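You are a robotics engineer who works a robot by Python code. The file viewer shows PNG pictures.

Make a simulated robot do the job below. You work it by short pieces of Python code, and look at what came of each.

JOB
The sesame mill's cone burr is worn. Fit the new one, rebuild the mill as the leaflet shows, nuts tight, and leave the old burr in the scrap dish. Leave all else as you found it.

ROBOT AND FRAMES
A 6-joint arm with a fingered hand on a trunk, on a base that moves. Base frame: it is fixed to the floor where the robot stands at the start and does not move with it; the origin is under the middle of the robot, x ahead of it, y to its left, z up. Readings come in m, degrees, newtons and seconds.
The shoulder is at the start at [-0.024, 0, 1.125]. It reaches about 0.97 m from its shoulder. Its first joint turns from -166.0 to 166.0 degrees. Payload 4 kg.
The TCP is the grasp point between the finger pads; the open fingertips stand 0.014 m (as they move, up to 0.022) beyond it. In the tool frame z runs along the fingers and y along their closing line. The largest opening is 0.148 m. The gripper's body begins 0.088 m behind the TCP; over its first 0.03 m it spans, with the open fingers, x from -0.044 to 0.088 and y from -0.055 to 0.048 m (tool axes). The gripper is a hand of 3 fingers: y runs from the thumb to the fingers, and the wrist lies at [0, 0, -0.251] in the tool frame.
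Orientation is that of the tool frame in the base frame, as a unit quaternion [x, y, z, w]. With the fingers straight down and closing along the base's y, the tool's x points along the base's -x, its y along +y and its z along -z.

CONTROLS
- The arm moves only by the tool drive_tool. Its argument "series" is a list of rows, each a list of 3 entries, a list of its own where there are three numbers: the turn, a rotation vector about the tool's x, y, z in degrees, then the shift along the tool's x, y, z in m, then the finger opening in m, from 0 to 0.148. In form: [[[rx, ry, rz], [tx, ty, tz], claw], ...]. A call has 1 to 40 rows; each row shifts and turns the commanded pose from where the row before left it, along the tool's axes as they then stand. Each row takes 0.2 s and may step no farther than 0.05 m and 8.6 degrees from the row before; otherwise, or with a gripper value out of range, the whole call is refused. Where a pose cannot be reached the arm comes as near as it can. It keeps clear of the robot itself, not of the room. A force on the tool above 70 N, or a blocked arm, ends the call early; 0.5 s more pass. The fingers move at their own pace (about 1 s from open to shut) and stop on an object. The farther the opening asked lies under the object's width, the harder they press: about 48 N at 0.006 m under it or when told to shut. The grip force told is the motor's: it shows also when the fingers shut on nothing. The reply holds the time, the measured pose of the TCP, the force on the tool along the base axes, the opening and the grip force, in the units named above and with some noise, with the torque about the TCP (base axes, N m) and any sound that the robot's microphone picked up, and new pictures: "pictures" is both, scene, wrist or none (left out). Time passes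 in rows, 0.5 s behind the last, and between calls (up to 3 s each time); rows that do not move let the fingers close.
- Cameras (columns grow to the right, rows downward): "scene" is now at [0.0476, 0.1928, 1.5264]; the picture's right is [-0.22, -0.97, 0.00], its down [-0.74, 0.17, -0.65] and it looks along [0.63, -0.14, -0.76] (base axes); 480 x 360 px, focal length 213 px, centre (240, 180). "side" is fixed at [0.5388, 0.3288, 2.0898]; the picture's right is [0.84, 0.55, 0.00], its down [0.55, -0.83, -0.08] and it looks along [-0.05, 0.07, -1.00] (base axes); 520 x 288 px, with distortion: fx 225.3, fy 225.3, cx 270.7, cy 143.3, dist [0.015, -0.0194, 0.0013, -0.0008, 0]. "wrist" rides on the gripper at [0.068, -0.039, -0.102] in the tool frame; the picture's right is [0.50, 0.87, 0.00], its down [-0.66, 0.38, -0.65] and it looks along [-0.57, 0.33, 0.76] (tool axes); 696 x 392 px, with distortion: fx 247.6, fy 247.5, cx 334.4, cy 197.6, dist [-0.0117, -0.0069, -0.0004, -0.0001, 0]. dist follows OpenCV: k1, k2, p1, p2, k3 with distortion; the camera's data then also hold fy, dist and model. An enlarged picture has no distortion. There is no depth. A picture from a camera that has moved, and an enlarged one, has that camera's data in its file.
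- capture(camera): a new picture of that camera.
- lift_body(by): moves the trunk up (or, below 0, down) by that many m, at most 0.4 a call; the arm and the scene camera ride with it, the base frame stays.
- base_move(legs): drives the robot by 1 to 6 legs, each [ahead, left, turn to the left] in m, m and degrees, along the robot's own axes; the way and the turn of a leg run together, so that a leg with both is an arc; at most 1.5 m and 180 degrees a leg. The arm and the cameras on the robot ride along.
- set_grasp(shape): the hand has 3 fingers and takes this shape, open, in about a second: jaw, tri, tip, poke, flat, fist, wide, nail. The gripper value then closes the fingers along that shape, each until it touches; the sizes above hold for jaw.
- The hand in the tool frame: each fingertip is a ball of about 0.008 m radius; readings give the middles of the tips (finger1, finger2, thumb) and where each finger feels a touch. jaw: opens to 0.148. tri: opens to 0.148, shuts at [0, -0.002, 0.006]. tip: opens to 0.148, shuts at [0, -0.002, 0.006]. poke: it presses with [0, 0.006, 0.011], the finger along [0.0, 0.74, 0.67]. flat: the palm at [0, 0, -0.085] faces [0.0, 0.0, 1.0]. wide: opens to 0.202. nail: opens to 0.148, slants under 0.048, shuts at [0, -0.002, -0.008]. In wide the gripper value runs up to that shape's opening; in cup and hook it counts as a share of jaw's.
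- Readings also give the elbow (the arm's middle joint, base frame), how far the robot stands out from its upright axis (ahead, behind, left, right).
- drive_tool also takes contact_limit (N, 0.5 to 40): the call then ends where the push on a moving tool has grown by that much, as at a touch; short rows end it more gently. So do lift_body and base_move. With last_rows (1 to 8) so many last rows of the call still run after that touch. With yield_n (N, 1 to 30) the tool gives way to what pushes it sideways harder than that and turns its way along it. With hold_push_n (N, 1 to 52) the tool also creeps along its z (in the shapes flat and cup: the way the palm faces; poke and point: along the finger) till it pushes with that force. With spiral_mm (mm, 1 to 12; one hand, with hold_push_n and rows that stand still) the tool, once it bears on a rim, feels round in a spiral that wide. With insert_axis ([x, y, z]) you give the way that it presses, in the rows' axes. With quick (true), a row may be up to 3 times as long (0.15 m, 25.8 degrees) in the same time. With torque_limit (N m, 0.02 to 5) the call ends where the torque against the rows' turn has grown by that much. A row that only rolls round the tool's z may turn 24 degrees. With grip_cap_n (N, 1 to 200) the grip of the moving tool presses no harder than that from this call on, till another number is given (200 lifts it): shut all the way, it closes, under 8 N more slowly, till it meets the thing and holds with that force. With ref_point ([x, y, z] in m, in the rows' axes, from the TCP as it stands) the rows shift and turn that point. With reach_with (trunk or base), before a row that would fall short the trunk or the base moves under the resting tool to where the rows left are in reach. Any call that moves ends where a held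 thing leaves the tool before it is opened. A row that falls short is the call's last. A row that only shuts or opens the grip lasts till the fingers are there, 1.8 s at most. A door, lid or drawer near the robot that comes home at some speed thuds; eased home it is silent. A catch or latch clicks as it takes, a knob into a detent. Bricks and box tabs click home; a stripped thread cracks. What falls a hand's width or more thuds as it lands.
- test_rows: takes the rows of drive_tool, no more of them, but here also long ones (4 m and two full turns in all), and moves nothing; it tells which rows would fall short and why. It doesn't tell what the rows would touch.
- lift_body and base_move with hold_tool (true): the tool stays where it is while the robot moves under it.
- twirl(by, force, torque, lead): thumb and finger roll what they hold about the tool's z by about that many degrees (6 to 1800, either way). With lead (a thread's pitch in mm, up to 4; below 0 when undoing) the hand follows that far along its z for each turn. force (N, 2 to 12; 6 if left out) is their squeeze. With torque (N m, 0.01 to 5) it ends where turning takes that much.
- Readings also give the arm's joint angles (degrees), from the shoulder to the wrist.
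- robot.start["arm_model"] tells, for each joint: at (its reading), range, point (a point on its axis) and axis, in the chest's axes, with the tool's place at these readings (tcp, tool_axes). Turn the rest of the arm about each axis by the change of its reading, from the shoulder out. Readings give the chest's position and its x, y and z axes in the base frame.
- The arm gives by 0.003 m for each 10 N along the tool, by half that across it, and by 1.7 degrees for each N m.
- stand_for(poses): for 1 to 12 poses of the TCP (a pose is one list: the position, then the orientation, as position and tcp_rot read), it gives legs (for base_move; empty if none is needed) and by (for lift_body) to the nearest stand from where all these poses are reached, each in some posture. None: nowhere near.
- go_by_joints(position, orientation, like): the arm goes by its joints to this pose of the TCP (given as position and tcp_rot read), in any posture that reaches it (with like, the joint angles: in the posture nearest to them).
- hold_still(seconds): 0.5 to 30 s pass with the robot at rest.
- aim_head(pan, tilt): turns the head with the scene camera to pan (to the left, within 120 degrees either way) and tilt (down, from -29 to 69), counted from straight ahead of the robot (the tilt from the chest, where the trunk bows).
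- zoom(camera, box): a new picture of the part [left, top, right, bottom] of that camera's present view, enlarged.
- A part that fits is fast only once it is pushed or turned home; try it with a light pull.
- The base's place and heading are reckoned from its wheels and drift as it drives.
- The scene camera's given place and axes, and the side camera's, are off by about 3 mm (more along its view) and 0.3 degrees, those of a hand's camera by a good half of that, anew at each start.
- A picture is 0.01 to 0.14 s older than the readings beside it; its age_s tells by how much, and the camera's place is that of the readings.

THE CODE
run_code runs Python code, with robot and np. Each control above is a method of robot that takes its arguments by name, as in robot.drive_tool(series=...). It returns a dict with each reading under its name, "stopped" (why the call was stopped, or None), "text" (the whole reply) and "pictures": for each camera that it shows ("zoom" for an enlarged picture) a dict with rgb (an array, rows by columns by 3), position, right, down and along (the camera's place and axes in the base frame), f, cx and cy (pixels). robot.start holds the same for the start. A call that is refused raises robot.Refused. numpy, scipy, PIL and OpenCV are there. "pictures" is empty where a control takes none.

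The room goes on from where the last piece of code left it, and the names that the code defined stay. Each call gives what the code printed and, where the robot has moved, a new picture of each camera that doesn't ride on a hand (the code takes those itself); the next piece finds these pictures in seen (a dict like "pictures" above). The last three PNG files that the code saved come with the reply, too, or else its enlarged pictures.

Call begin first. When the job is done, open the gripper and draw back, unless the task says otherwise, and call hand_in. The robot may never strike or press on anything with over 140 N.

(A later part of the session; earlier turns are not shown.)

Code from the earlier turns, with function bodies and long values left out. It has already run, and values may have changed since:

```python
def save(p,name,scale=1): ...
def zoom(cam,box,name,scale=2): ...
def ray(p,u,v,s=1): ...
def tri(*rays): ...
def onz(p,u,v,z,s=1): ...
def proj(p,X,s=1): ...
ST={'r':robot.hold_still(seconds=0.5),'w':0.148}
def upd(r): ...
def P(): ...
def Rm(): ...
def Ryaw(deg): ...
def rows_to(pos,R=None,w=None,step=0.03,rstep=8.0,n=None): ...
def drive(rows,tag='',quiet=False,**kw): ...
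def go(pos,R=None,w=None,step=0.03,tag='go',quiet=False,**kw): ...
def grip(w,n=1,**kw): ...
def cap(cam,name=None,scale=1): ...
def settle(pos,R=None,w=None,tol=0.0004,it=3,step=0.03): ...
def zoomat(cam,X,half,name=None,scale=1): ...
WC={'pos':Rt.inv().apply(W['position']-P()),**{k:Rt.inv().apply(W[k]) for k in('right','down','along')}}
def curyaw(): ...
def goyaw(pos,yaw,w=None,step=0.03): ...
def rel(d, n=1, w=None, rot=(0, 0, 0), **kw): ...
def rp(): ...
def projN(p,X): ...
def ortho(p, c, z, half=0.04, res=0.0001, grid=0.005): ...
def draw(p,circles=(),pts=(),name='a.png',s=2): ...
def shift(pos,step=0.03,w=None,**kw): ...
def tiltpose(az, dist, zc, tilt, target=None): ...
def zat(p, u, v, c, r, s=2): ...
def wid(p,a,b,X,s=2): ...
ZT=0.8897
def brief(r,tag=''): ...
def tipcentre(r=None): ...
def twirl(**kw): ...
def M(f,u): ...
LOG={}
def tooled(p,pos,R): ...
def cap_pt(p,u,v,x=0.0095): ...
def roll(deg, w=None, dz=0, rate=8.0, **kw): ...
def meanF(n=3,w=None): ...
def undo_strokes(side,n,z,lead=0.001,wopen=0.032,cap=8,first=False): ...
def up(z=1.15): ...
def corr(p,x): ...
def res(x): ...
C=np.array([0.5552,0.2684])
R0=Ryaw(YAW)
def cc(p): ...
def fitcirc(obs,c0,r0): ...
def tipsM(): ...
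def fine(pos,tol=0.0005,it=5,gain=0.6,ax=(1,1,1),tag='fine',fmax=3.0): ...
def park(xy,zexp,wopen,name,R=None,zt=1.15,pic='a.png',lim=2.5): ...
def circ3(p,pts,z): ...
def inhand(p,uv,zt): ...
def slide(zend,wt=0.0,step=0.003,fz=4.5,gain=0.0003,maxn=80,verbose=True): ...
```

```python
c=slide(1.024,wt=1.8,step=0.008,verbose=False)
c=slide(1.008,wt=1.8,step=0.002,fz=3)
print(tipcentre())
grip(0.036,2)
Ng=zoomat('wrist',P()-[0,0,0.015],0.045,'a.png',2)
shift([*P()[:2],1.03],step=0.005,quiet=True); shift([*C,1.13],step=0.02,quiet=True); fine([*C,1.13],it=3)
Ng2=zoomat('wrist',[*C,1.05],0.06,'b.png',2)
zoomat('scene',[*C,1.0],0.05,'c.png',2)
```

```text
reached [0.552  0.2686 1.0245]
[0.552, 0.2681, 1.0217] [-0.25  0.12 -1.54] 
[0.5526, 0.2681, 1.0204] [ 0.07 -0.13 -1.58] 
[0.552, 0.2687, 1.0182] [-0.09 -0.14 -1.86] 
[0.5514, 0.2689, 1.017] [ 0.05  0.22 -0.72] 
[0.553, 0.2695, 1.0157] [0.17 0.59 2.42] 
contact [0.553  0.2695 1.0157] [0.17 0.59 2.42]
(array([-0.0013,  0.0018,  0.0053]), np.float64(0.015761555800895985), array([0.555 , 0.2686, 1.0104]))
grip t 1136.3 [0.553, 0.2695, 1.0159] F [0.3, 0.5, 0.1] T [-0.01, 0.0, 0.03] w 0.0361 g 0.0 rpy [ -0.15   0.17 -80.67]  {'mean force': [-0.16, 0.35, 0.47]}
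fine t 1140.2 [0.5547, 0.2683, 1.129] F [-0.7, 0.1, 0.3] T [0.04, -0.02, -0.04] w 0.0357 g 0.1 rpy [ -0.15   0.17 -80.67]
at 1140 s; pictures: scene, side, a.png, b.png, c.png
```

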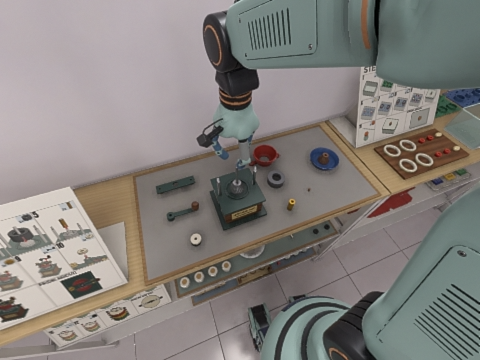

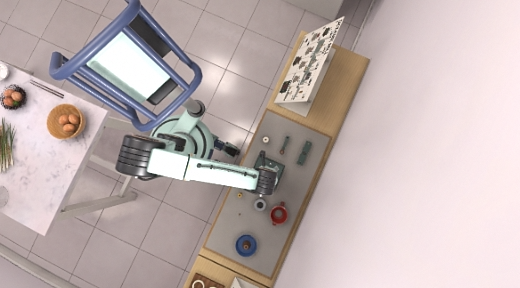

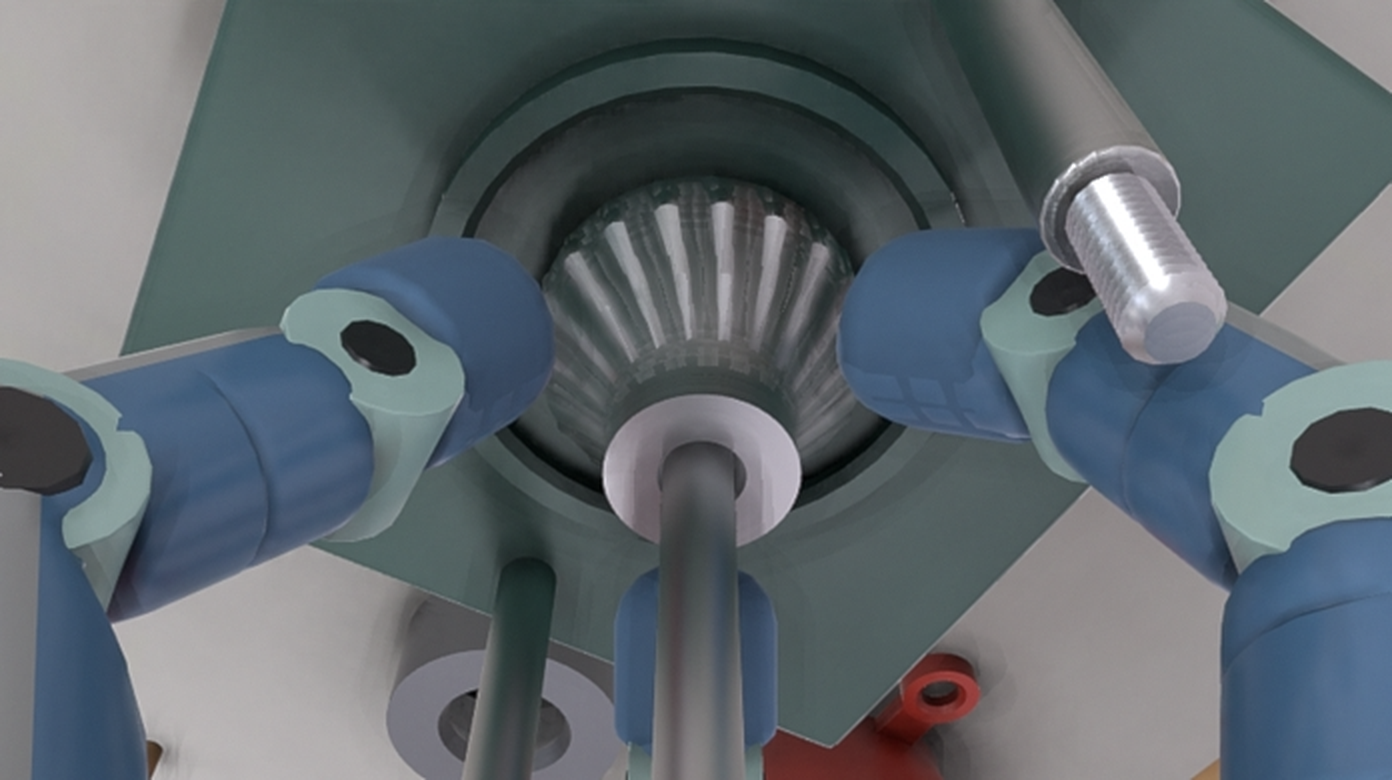

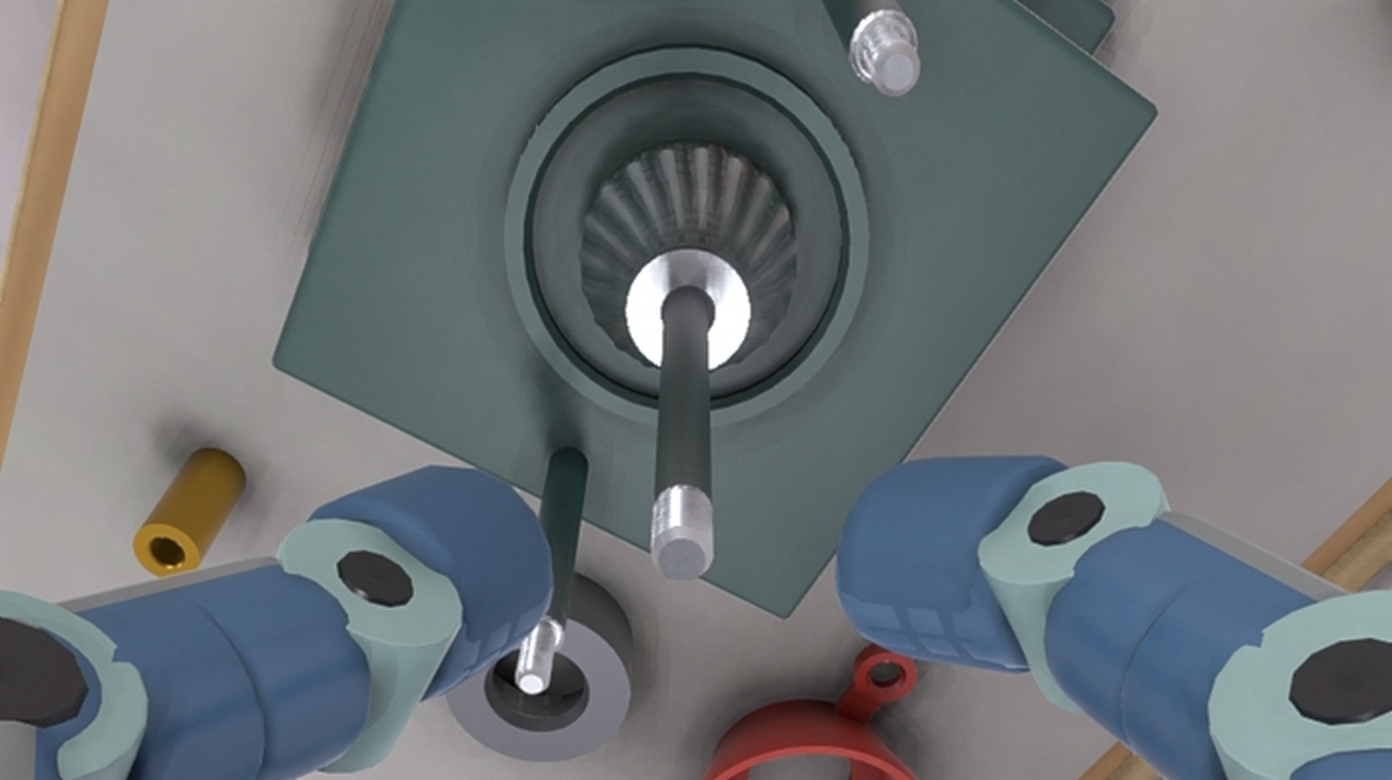

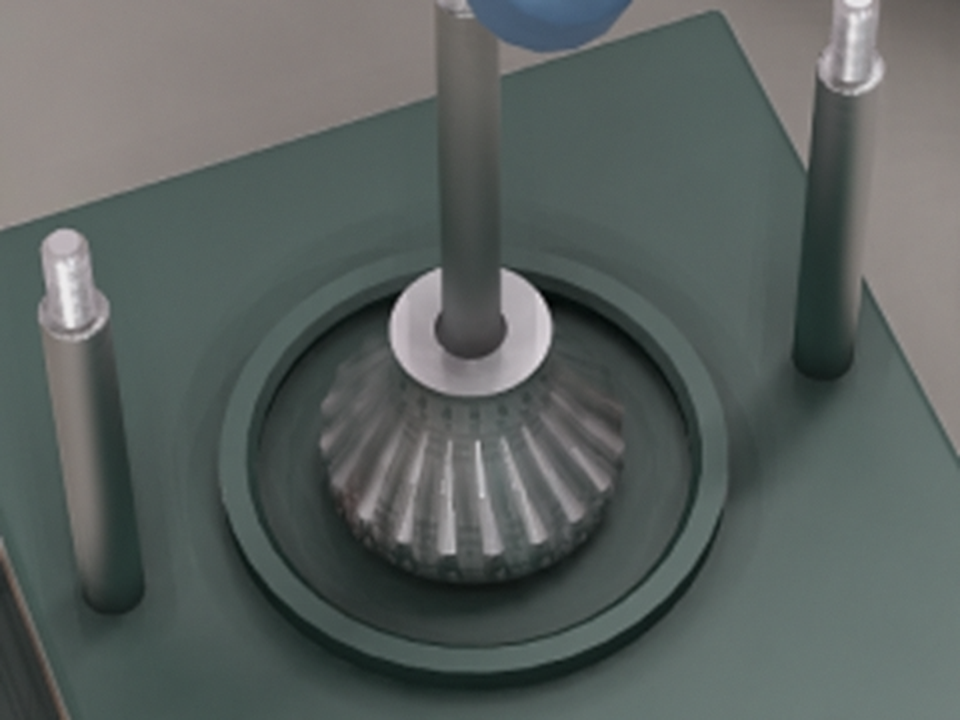

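```python
def approach(xy,z,wopen,R=None,zt=1.15,dz=0.03):
    if P()[2]<zt-0.005: shift([*P()[:2],zt],quiet=True)
    go([*xy,zt],R if R is not None else R0,wopen,quiet=True)
    shift([*xy,z+dz+0.01],quiet=True); fine([*xy,z+dz],tol=0.0008,it=3,tag=None)
def descend(xy,z):
    r=shift([*xy,z+0.002],step=0.004,contact_limit=3,quiet=True)
    fine([*xy,z],it=6)
rxy=circ3(LOG['ring_pic'],[(526,405),(864,405),(695,268),(695,543)],ZT+0.028)[0]; print(rxy,LOG['ring'][0])
approach(rxy,0.9175,0.076)
descend(rxy,0.9175)
r=grip(0.045,4,grip_cap_n=6); print(tipcentre())
r=grip(0.045,3,grip_cap_n=18); print(tipcentre())
zoomat('wrist',P()-[0,0,0.01],0.06,'a.png',2)
rel([0,0,0.02],5); print(meanF())
zoomat('wrist',P()-[0,0,0.01],0.06,'b.png',2)
```

```text
[0.6123 0.1185] [0.6133 0.1164 0.9183]
fine t 1150.7 [0.6124, 0.1202, 0.9171] F [1.1, 0.5, -0.3] T [-0.05, 0.03, -0.02] w 0.075 g 0.2 rpy [ -0.22   0.26 -80.67]  
grip t 1152.3 [0.6122, 0.1185, 0.9169] F [-0.4, 0.3, -0.8] T [0.0, -0.01, -0.02] w 0.0553 g 6.0 rpy [ -0.22   0.26 -80.67]  {'mean force': [-0.1, -0.11, 0.13], 'touch': [[0.0249, 0.0154, 0.0061], [-0.0281, 0.0175, 0.0057], [-0.0009, -0.028, 0.0047]]}
(array([-0.0015,  0.002 ,  0.0054]), np.float64(0.03509337704495568), array([0.6144, 0.1174, 0.9115]))
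grip t 1153.1 [0.6123, 0.1185, 0.9168] F [0.0, -0.5, -0.4] T [-0.01, -0.01, -0.02] w 0.0539 g 18.2 rpy [ -0.22   0.26 -80.67]  {'mean force': [-0.16, 0.41, 0.04], 'touch': [[0.0245, 0.0158, 0.0061], [-0.028, 0.0169, 0.0058], [-0.0007, -0.0271, 0.0057]]}
(array([-0.0023,  0.0022,  0.0053]), np.float64(0.03445674338953812), array([0.6148, 0.1166, 0.9115]))
 t 1154.4 [0.6116, 0.1183, 0.9394] F [0.0, 0.3, -2.6] T [0.0, 0.02, -0.01] w 0.0539 g 18.1 rpy [ -0.22   0.26 -80.67]  {'touch': [[0.0239, 0.0145, 0.0062], [-0.0272, 0.0165, 0.0058], [-0.0008, -0.0272, 0.005]]}
[ 0.11  0.14 -2.67]
at 1155 s; pictures: scene, side, a.png, b.png
```

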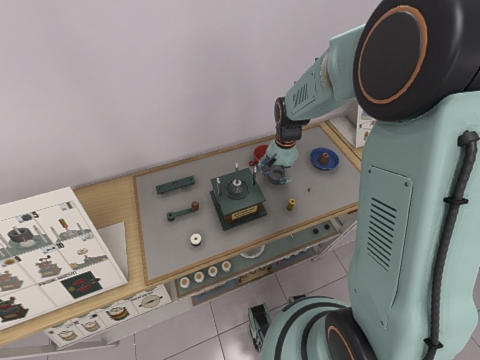

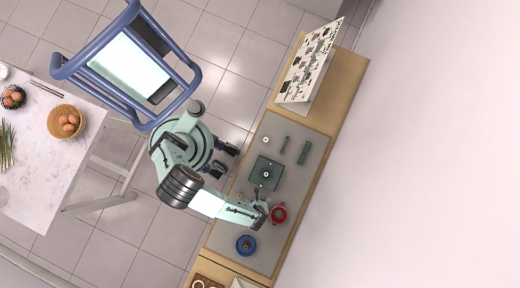

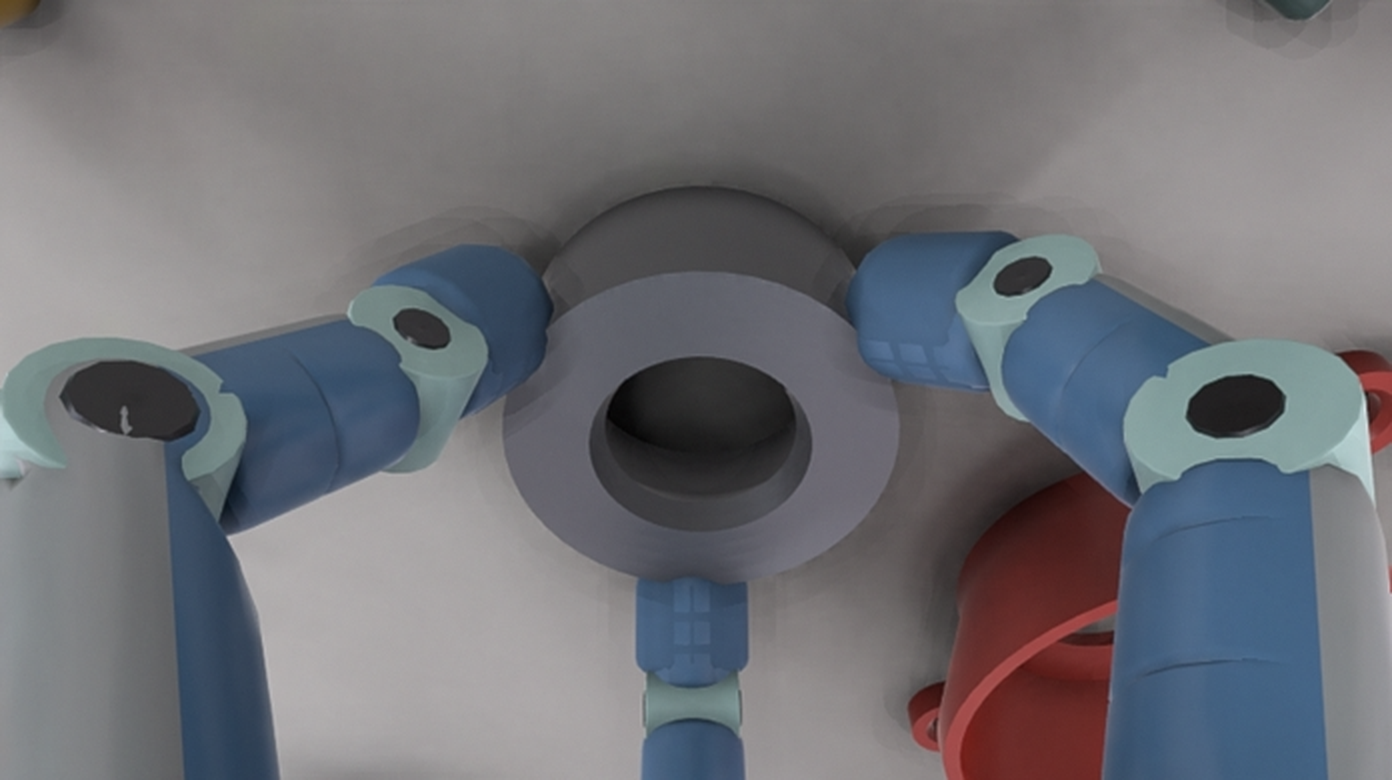

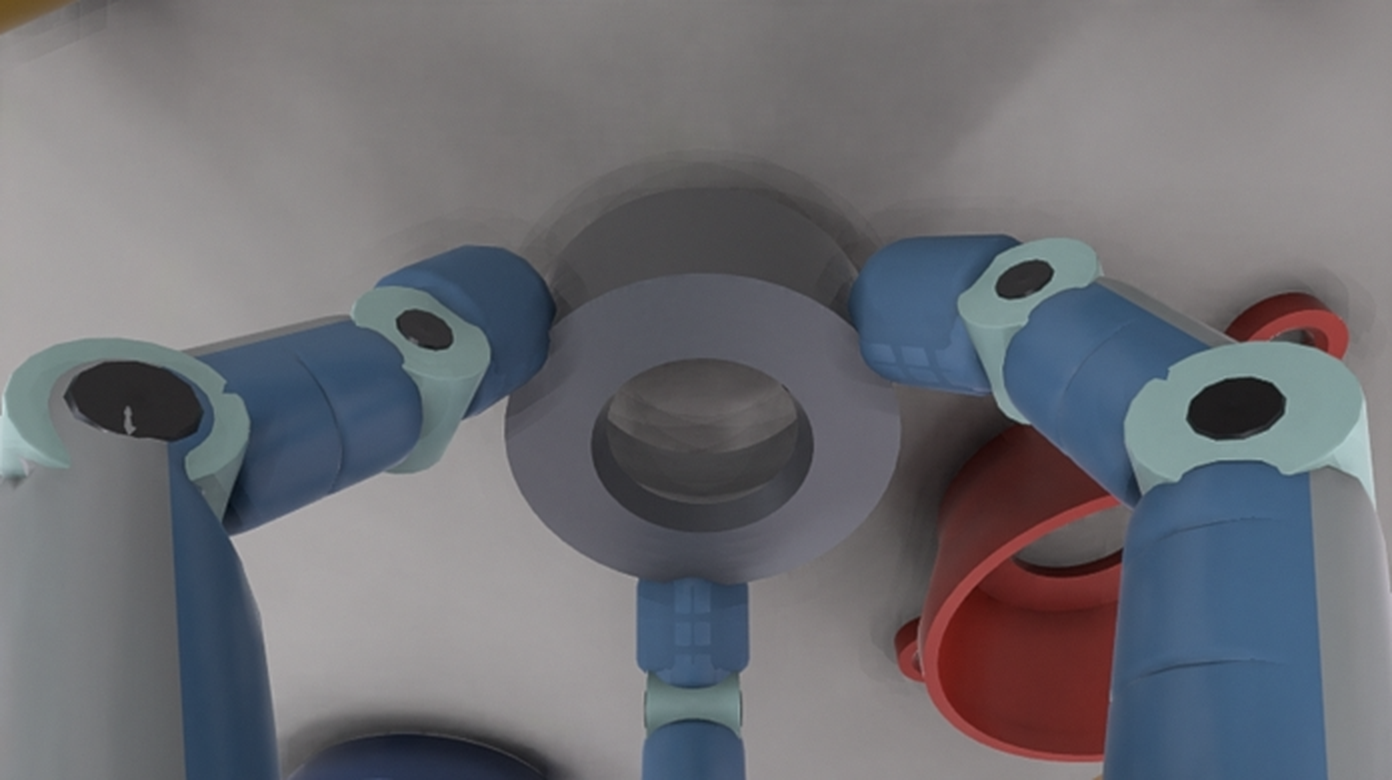

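```python
def offs(n=3):
    o=[]
    for i in range(n):
        upd(robot.hold_still(seconds=0.5)); o.append(tipcentre()[0][:2])
    o=np.mean(o,0); return Rm().apply([*o,0])[:2]
shift([*P()[:2],1.15],step=0.025,quiet=True)
shift([*C,1.15],step=0.025,quiet=True)
off=offs(); print(off); TB=C-off
fine([*TB,1.145],it=4)
shift([*TB,1.03],step=0.01,contact_limit=3); fine([*TB,1.02],it=6)
Ri=zoomat('wrist',P()-[0,0,0.01],0.06,'a.png',2)
zoomat('scene',[*C,1.0],0.05,'c.png',2)
print(tipcentre())
```

```text
[ 0.0037 -0.0018]
fine t 1162.7 [0.5514, 0.2699, 1.1462] F [0.2, -0.5, -2.7] T [0.0, 0.02, 0.06] w 0.0529 g 17.6 rpy [ -0.09  -0.07 -80.67]  {'touch': [[0.0239, 0.0159, 0.0056], [-0.0281, 0.0184, 0.0065], [-0.001, -0.0263, 0.0056]]}
 t 1167.8 [0.5524, 0.2697, 1.0273] F [0.0, -1.2, -3.3] T [0.02, 0.01, 0.01] w 0.0526 g 17.9 rpy [ -0.16   0.01 -80.67]  {'touch': [[0.0244, 0.0163, 0.0063], [-0.0289, 0.0186, 0.0059], [-0.0013, -0.0253, 0.0052]]}
fine t 1169.9 [0.5514, 0.2705, 1.0203] F [1.0, 0.7, -2.6] T [0.02, 0.03, 0.02] w 0.0525 g 17.6 rpy [ -0.09  -0.07 -80.67]  {'touch': [[0.0239, 0.0169, 0.0062], [-0.0285, 0.0184, 0.006], [-0.0011, -0.0257, 0.0051]]}
(array([-0.0023,  0.0036,  0.0058]), np.float64(0.03498039943770528), array([0.5553, 0.2688, 1.0145]))
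at 1170 s; pictures: scene, side, a.png, c.png
```

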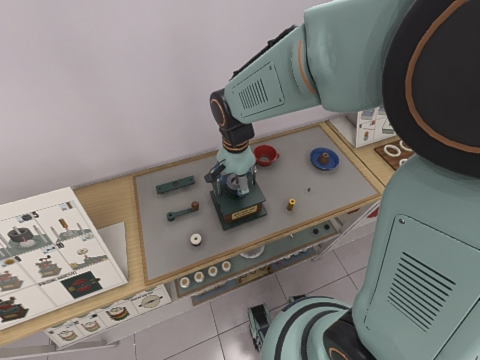

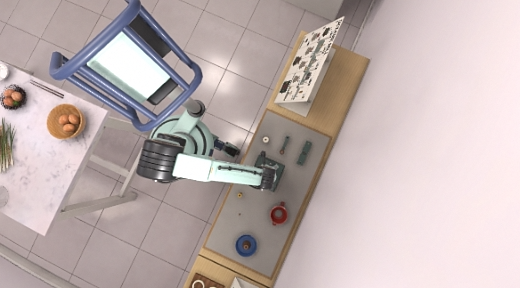

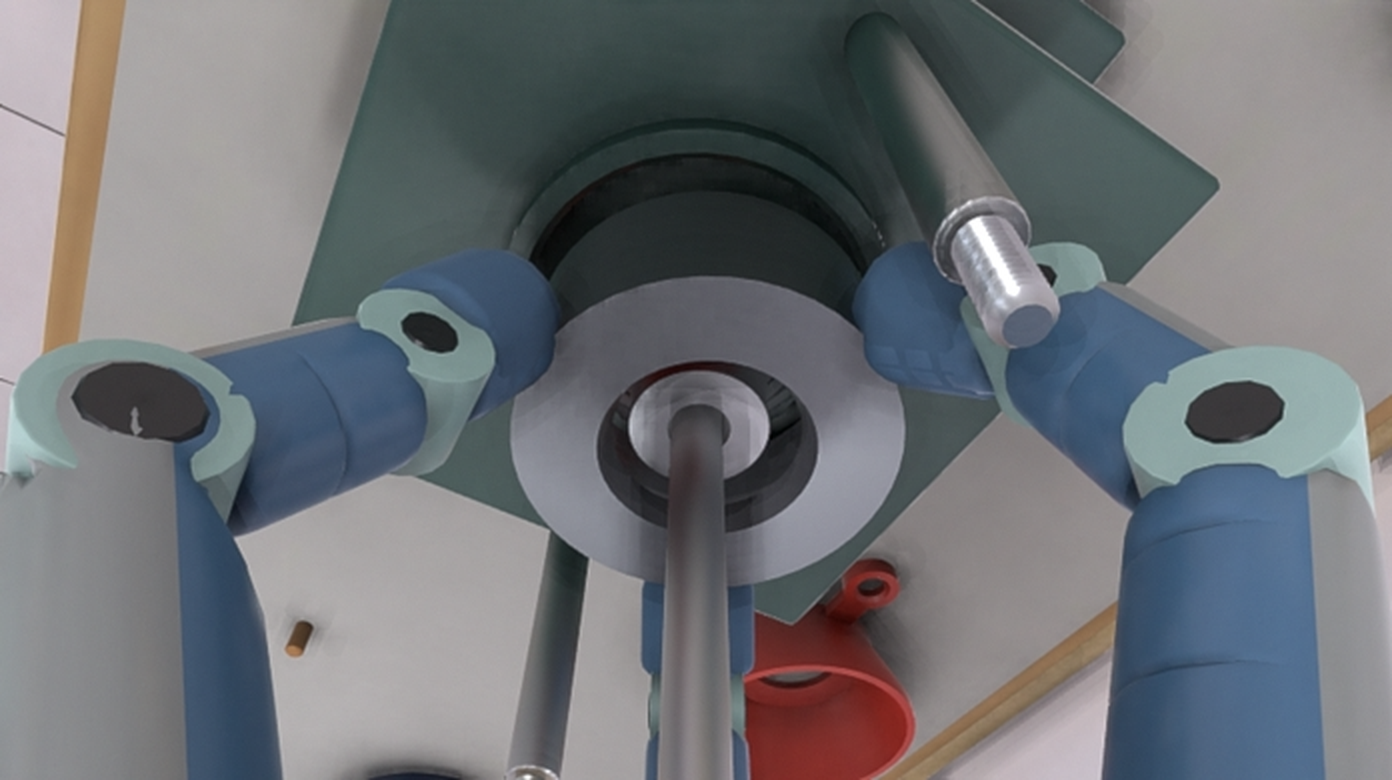

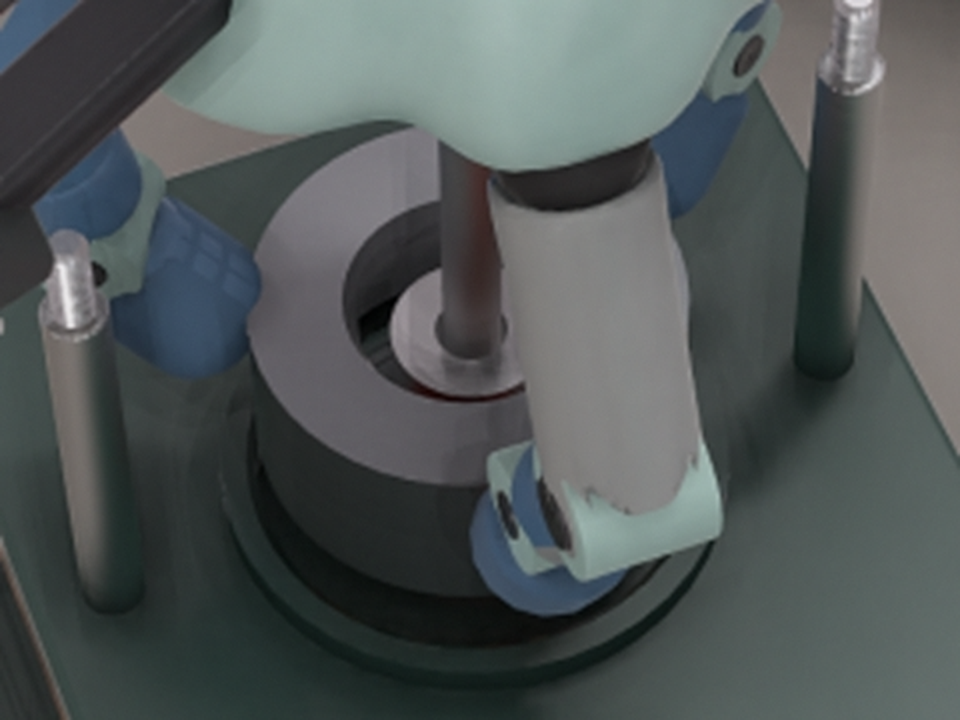

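```python
IR=Rm().apply(WC['right'])[:2]; IR/=np.linalg.norm(IR); ID=Rm().apply(WC['along'])[:2]; ID/=np.linalg.norm(ID); print(IR,ID)
tgt=P()[:2]-0.0015*IR
fine([*tgt,1.017],it=5)
zoomat('wrist',P()-[0,0,0.01],0.06,'a.png',2)
c=slide(1.005,wt=2.6,step=0.0015,fz=3)
Ri2=zoomat('wrist',P()-[0,0,0.01],0.06,'b.png',2)
```

```text
[0.7727 0.6348] [ 0.634  -0.7733]
fine t 1172.3 [0.5521, 0.2687, 1.0177] F [0.8, -0.2, -2.7] T [0.02, -0.01, 0.0] w 0.0528 g 18.0 rpy [ -0.09  -0.07 -80.67]  {'touch': [[0.0239, 0.0166, 0.0062], [-0.0284, 0.0189, 0.0058], [-0.0011, -0.0265, 0.0046]]}
[0.5531, 0.2699, 1.0179] [ 0.08 -0.18 -2.61] 
[0.5515, 0.269, 1.0142] [-0.04  0.09 -2.57] 
[0.5517, 0.2688, 1.0139] [ 0.02  0.14 -2.89] 
[0.5518, 0.2698, 1.0118] [-0.09  0.38 -2.04] 
[0.5516, 0.27, 1.0116] [-1.38  0.34  0.1 ] 
[0.5506, 0.2698, 1.0109] [-2.19  0.62  1.5 ] 
contact [0.5506 0.2698 1.0109] [-2.19  0.62  1.5 ]
at 1179 s; pictures: scene, side, a.png, b.png
```

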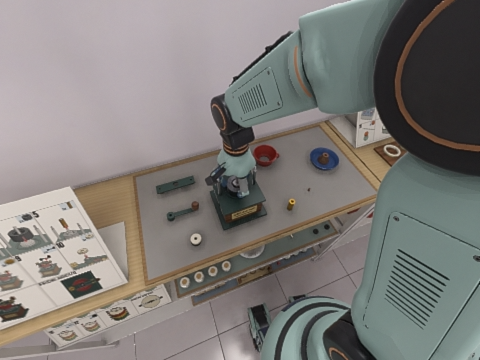

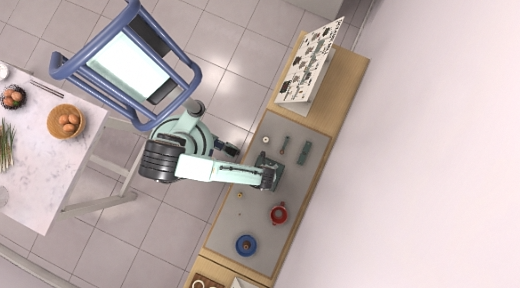

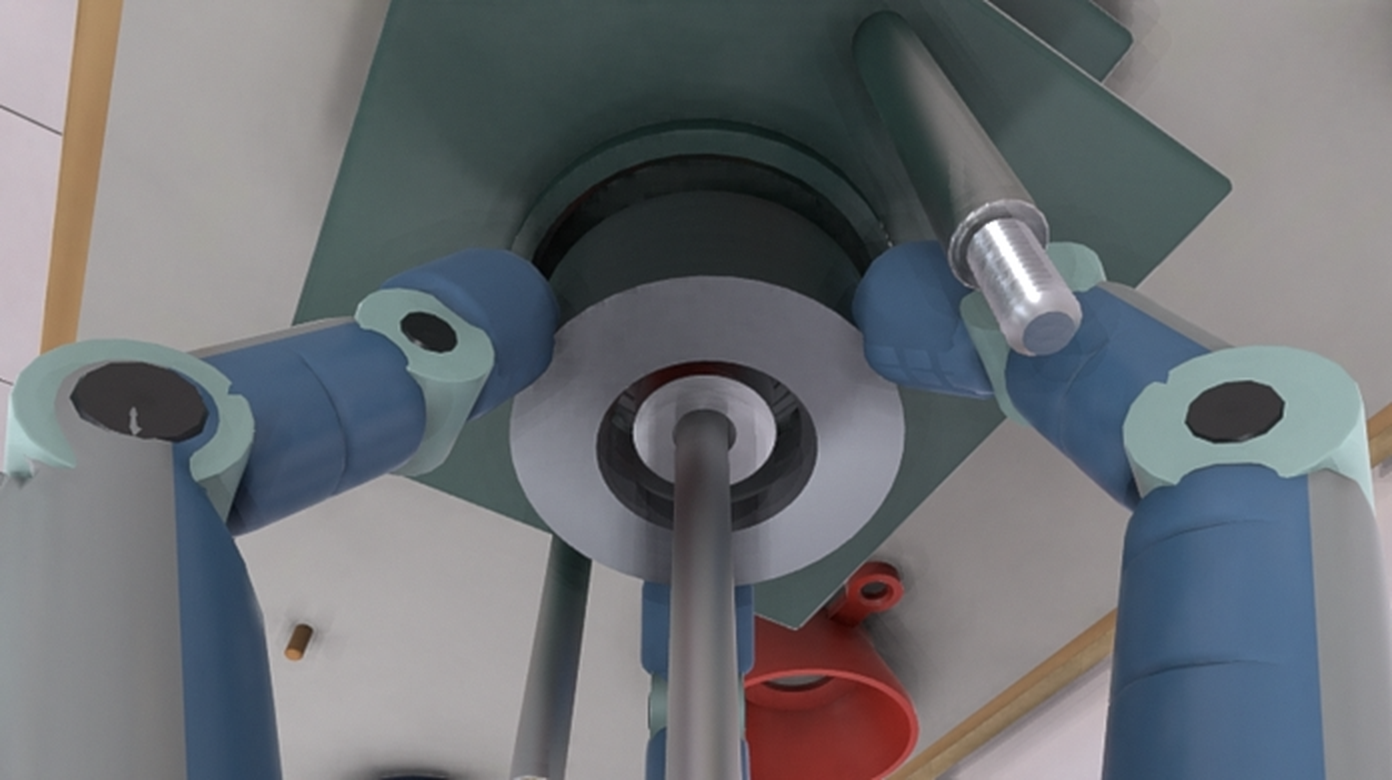

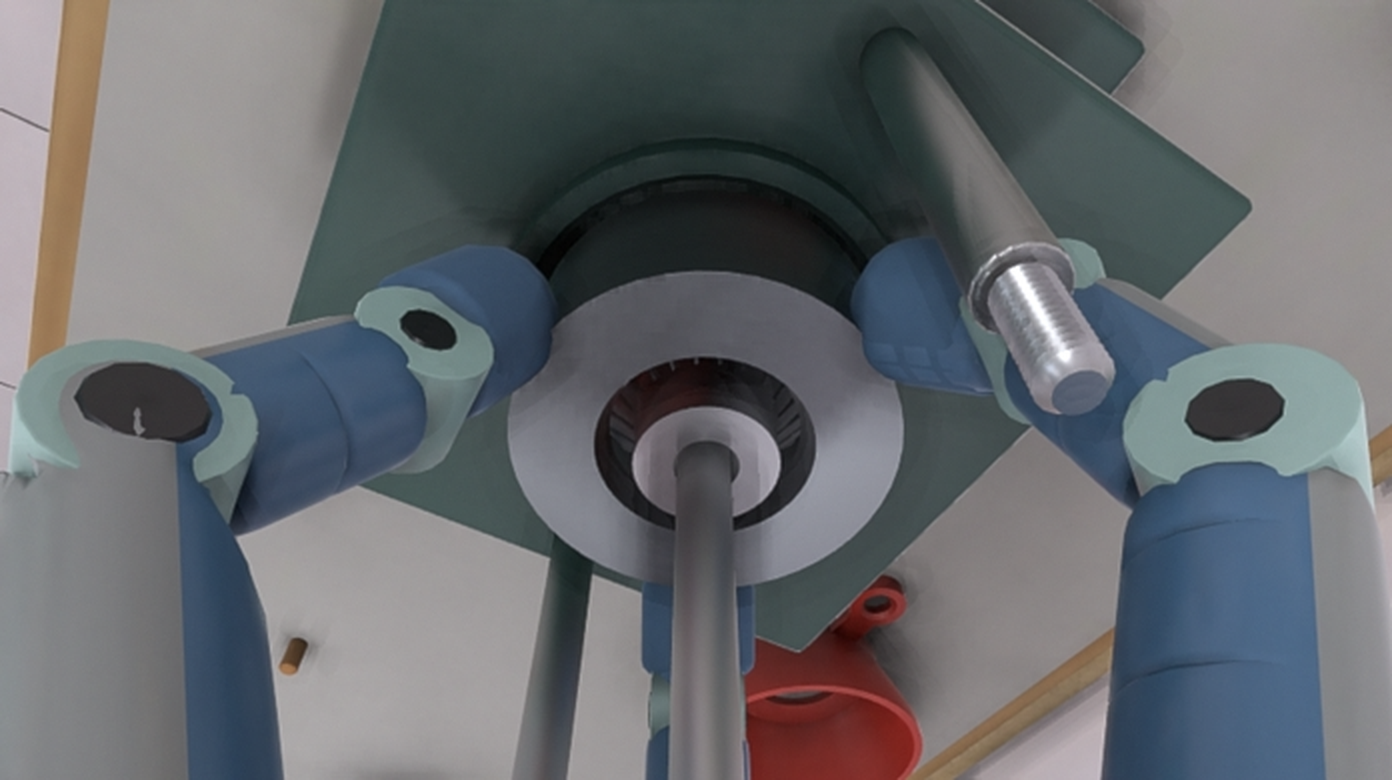

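```python
rel([0,0,0.002],quiet=True)
rel([*(-0.0013*ID),0]); print(meanF())
c=slide(1.005,wt=2.6,step=0.0012,fz=3)
Ri2=zoomat('wrist',P()-[0,0,0.01],0.06,'b.png',2)
zoomat('scene',[*C,1.0],0.05,'c.png',2)
```

```text
t 1179.4 [0.55, 0.2693, 1.0118] F [0.0, 0.0, -2.3] T [0.04, 0.02, 0.02] w 0.0522 g 18.1 rpy [ -0.09  -0.07 -80.67]  {'touch': [[0.0239, 0.0162, 0.0056], [-0.028, 0.0176, 0.0053], [-0.0012, -0.026, 0.0066]]}
[ 0.09 -0.11 -2.88]
[0.5503, 0.2693, 1.0103] [-0.05  0.09 -2.39] 
[0.552, 0.2701, 1.0103] [-0.32 -0.03 -0.73] 
[0.5509, 0.2693, 1.0091] [-0.08 -0.31  0.78] 
contact [0.5509 0.2693 1.0091] [-0.08 -0.31  0.78]
at 1184 s; pictures: scene, side, b.png, c.png
```

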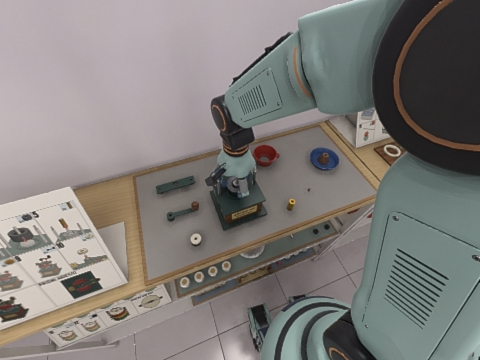

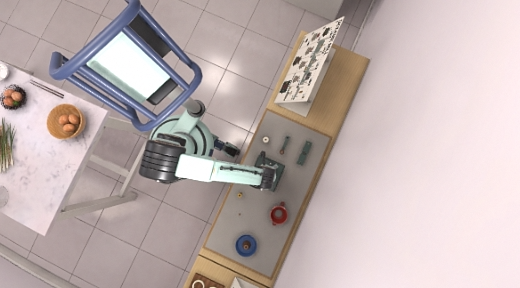

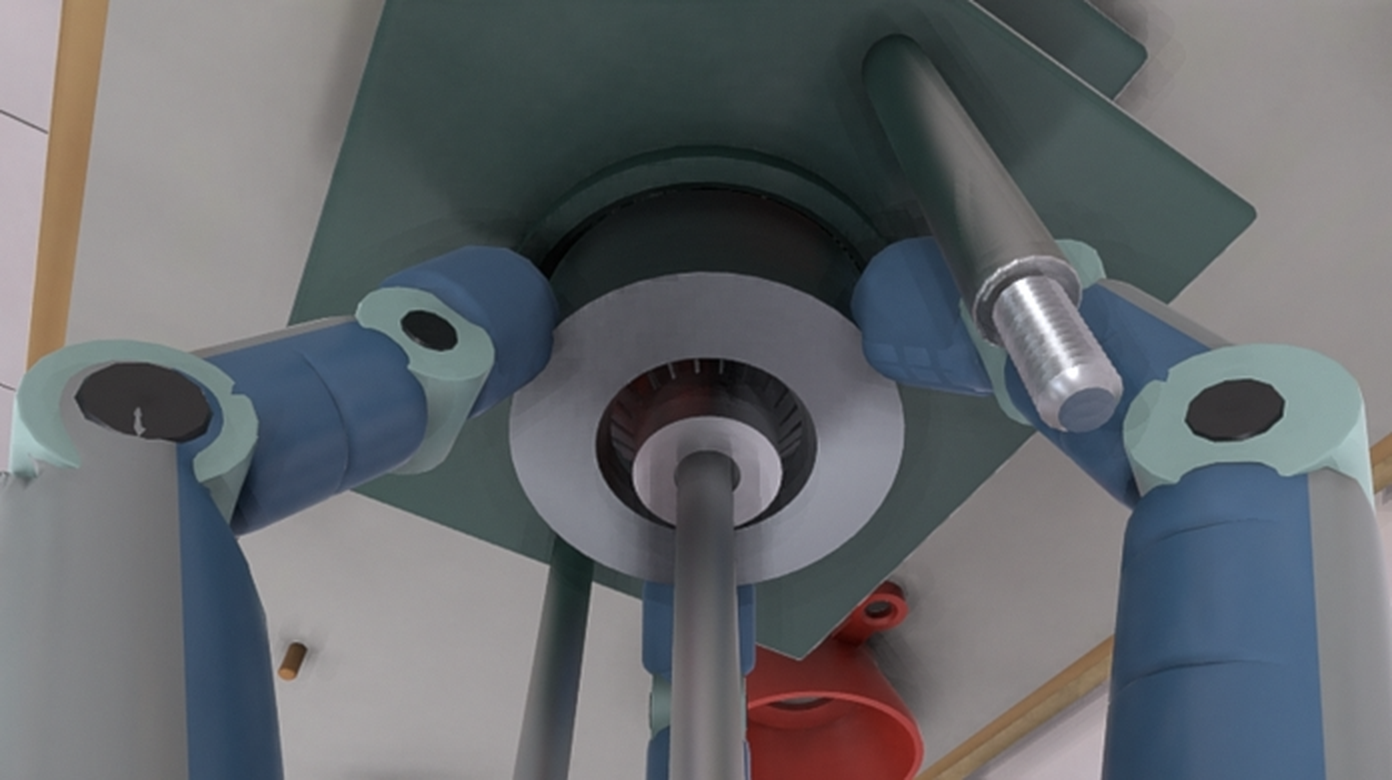

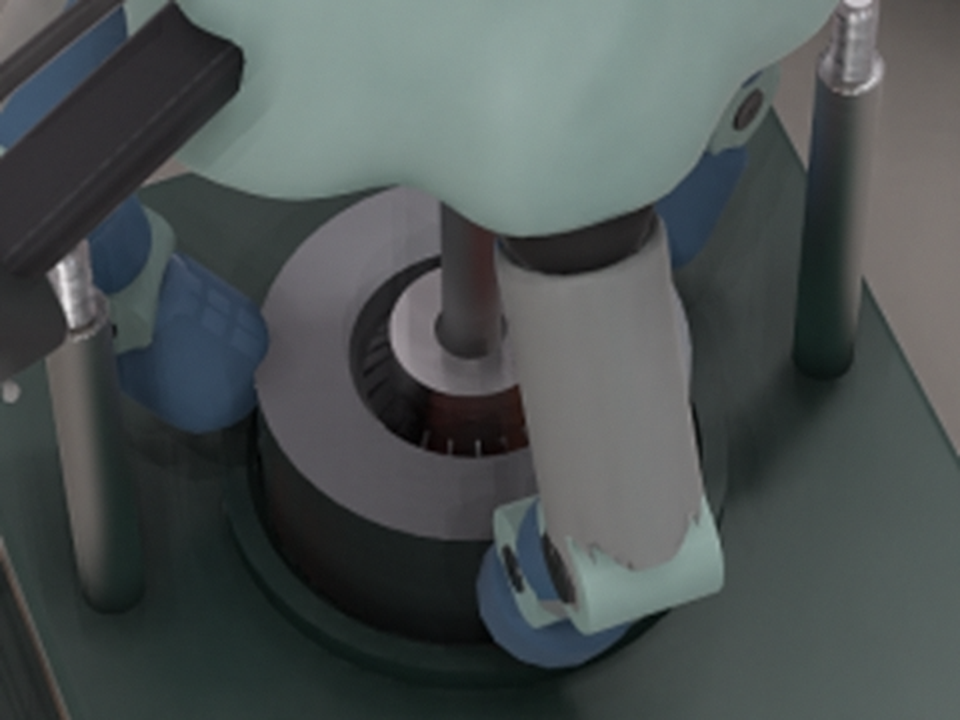

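```python
rel([0,0,0.0005],quiet=True)
grip(0.076,3)
Ri3=zoomat('wrist',P()-[0,0,0.01],0.06,'a.png',2)
shift([*P()[:2],1.03],step=0.005,quiet=True); shift([*C,1.12],step=0.02,quiet=True); fine([*C,1.12],it=3)
Ri4=zoomat('wrist',[*C,1.02],0.06,'b.png',2)
zoomat('scene',[*C,1.04],0.07,'c.png',2)
```

```text
grip t 1185.4 [0.5509, 0.2693, 1.0092] F [0.1, 0.0, 2.8] T [-0.01, -0.02, 0.0] w 0.0763 g 0.0 rpy [  0.     0.   -80.67]  {'mean force': [0.06, 0.08, 2.68]}
fine t 1189.5 [0.5551, 0.2677, 1.1205] F [-0.6, -0.1, 0.4] T [-0.01, 0.04, 0.02] w 0.0761 g 0.0 rpy [ -0.09  -0.07 -80.67]
at 1189 s; pictures: scene, side, a.png, b.png, c.png
```

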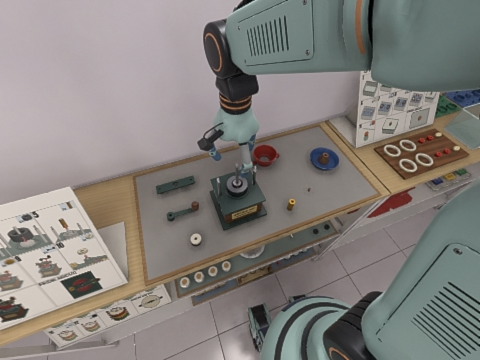

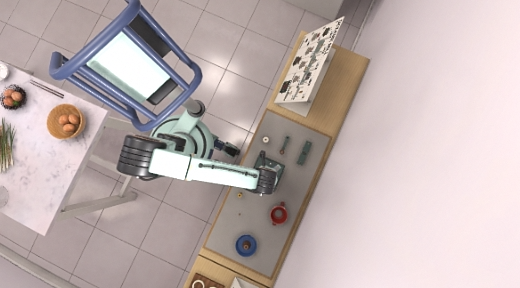

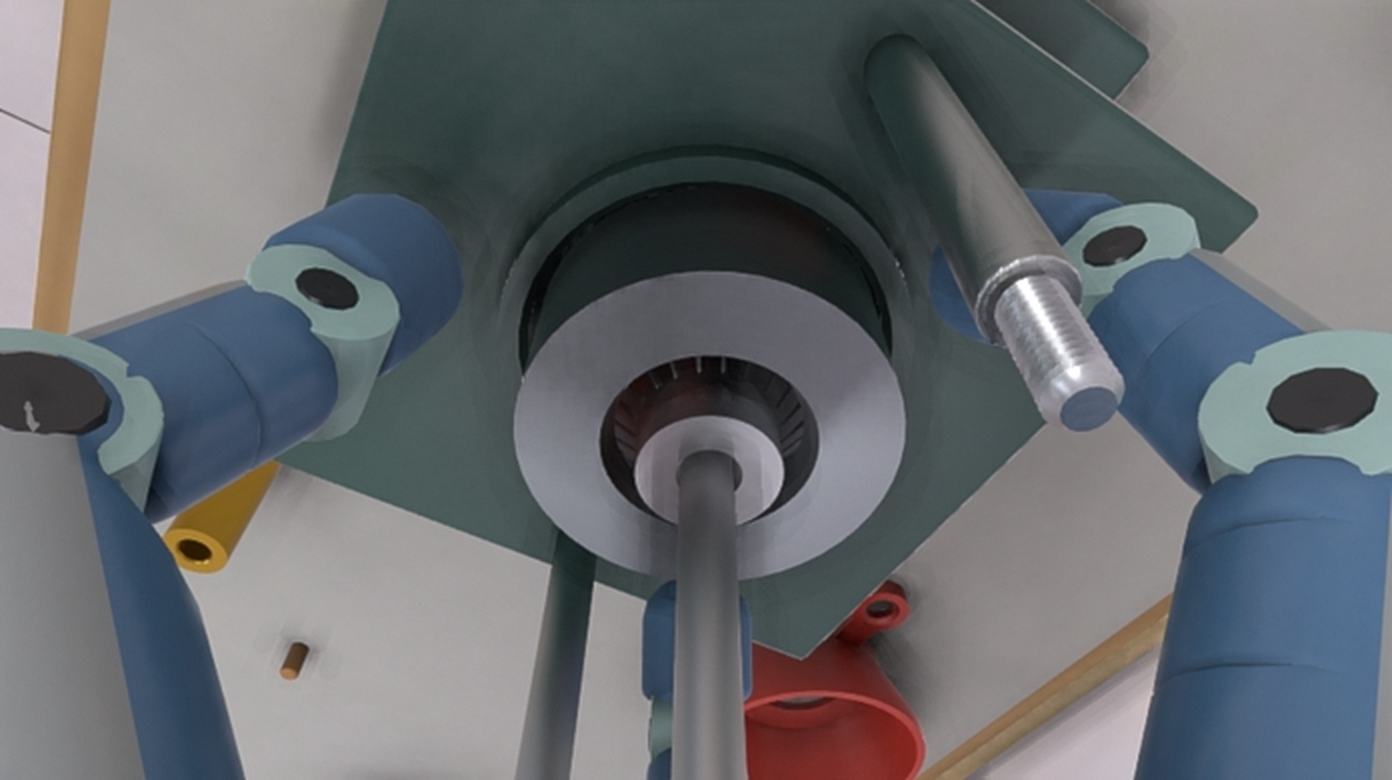

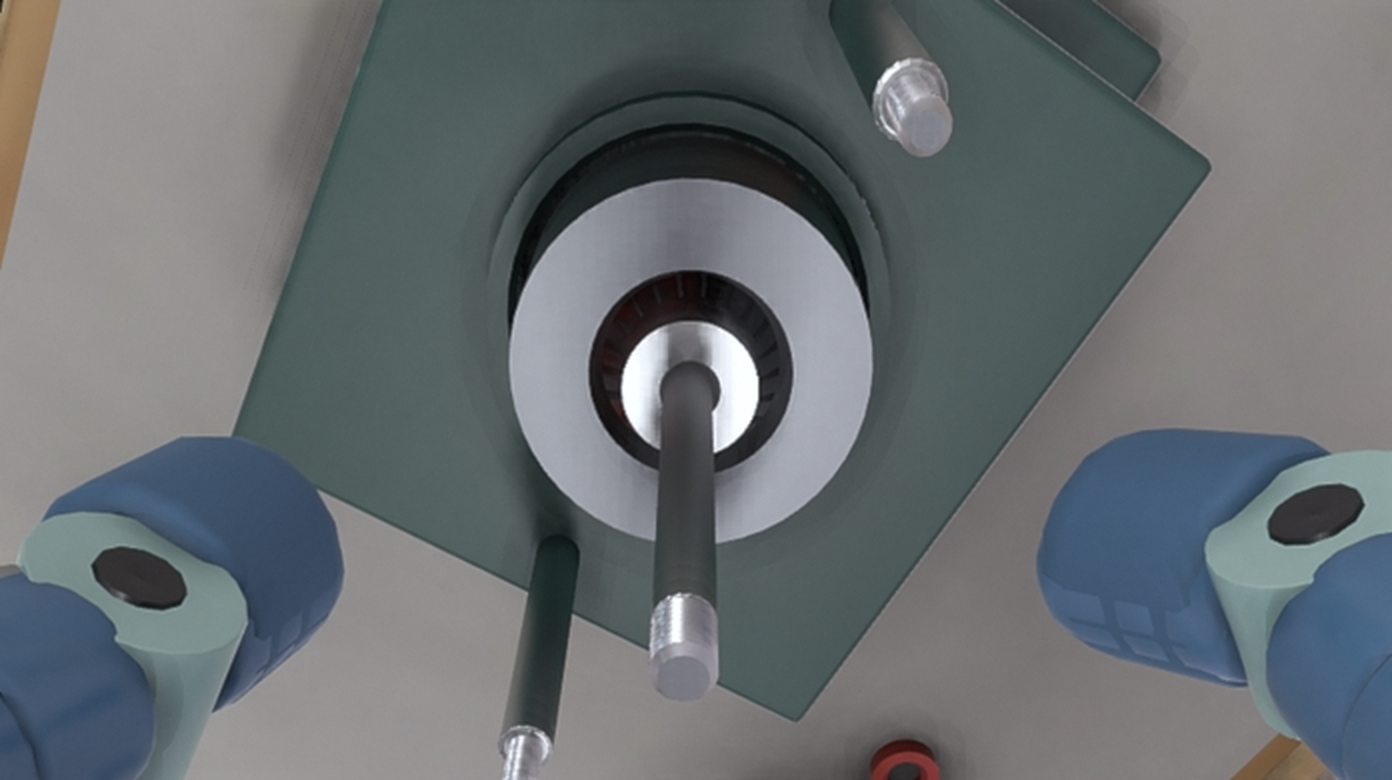

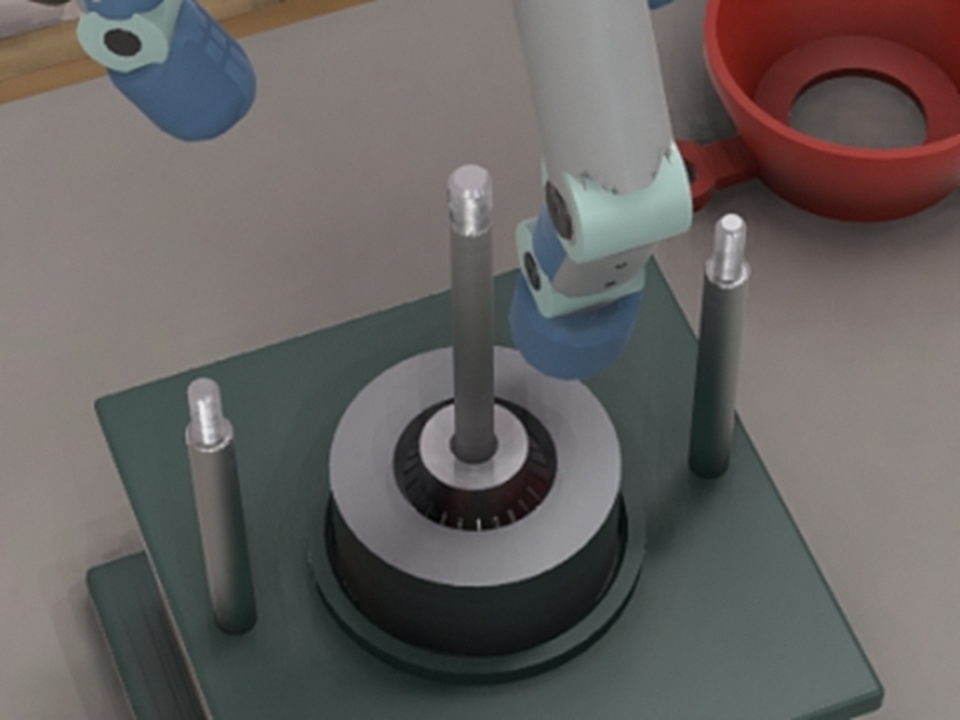

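```python
print(LOG['sleeve'][0],LOG['sleeve'][2])
sxy=onz(cc(LOG['sleeve_pic']),696,469,ZT+0.0462,2)[:2]; print(sxy)
sxy=(sxy+LOG['sleeve'][2][2][:2]+LOG['sleeve'][0][:2])/3
approach(sxy,0.9325,0.036,dz=0.025)
zoomat('wrist',P()-[0,0,0.03],0.045,'c.png',2)
descend(sxy,0.9325)
zoomat('wrist',P()-[0,0,0.01],0.045,'a.png',2)
```

```text
[0.501  0.103  0.9324] (array([-0.0006,  0.0001,  0.0059]), np.float64(0.01378689669063612), array([0.5012, 0.1024, 0.9265]))
[0.5008 0.104 ]
fine t 1200.0 [0.5016, 0.105, 0.9333] F [-0.5, -0.2, 0.2] T [0.01, 0.02, 0.0] w 0.0354 g 0.1 rpy [ -0.25  -0.06 -81.24]
at 1200 s; pictures: scene, side, c.png, a.png
```

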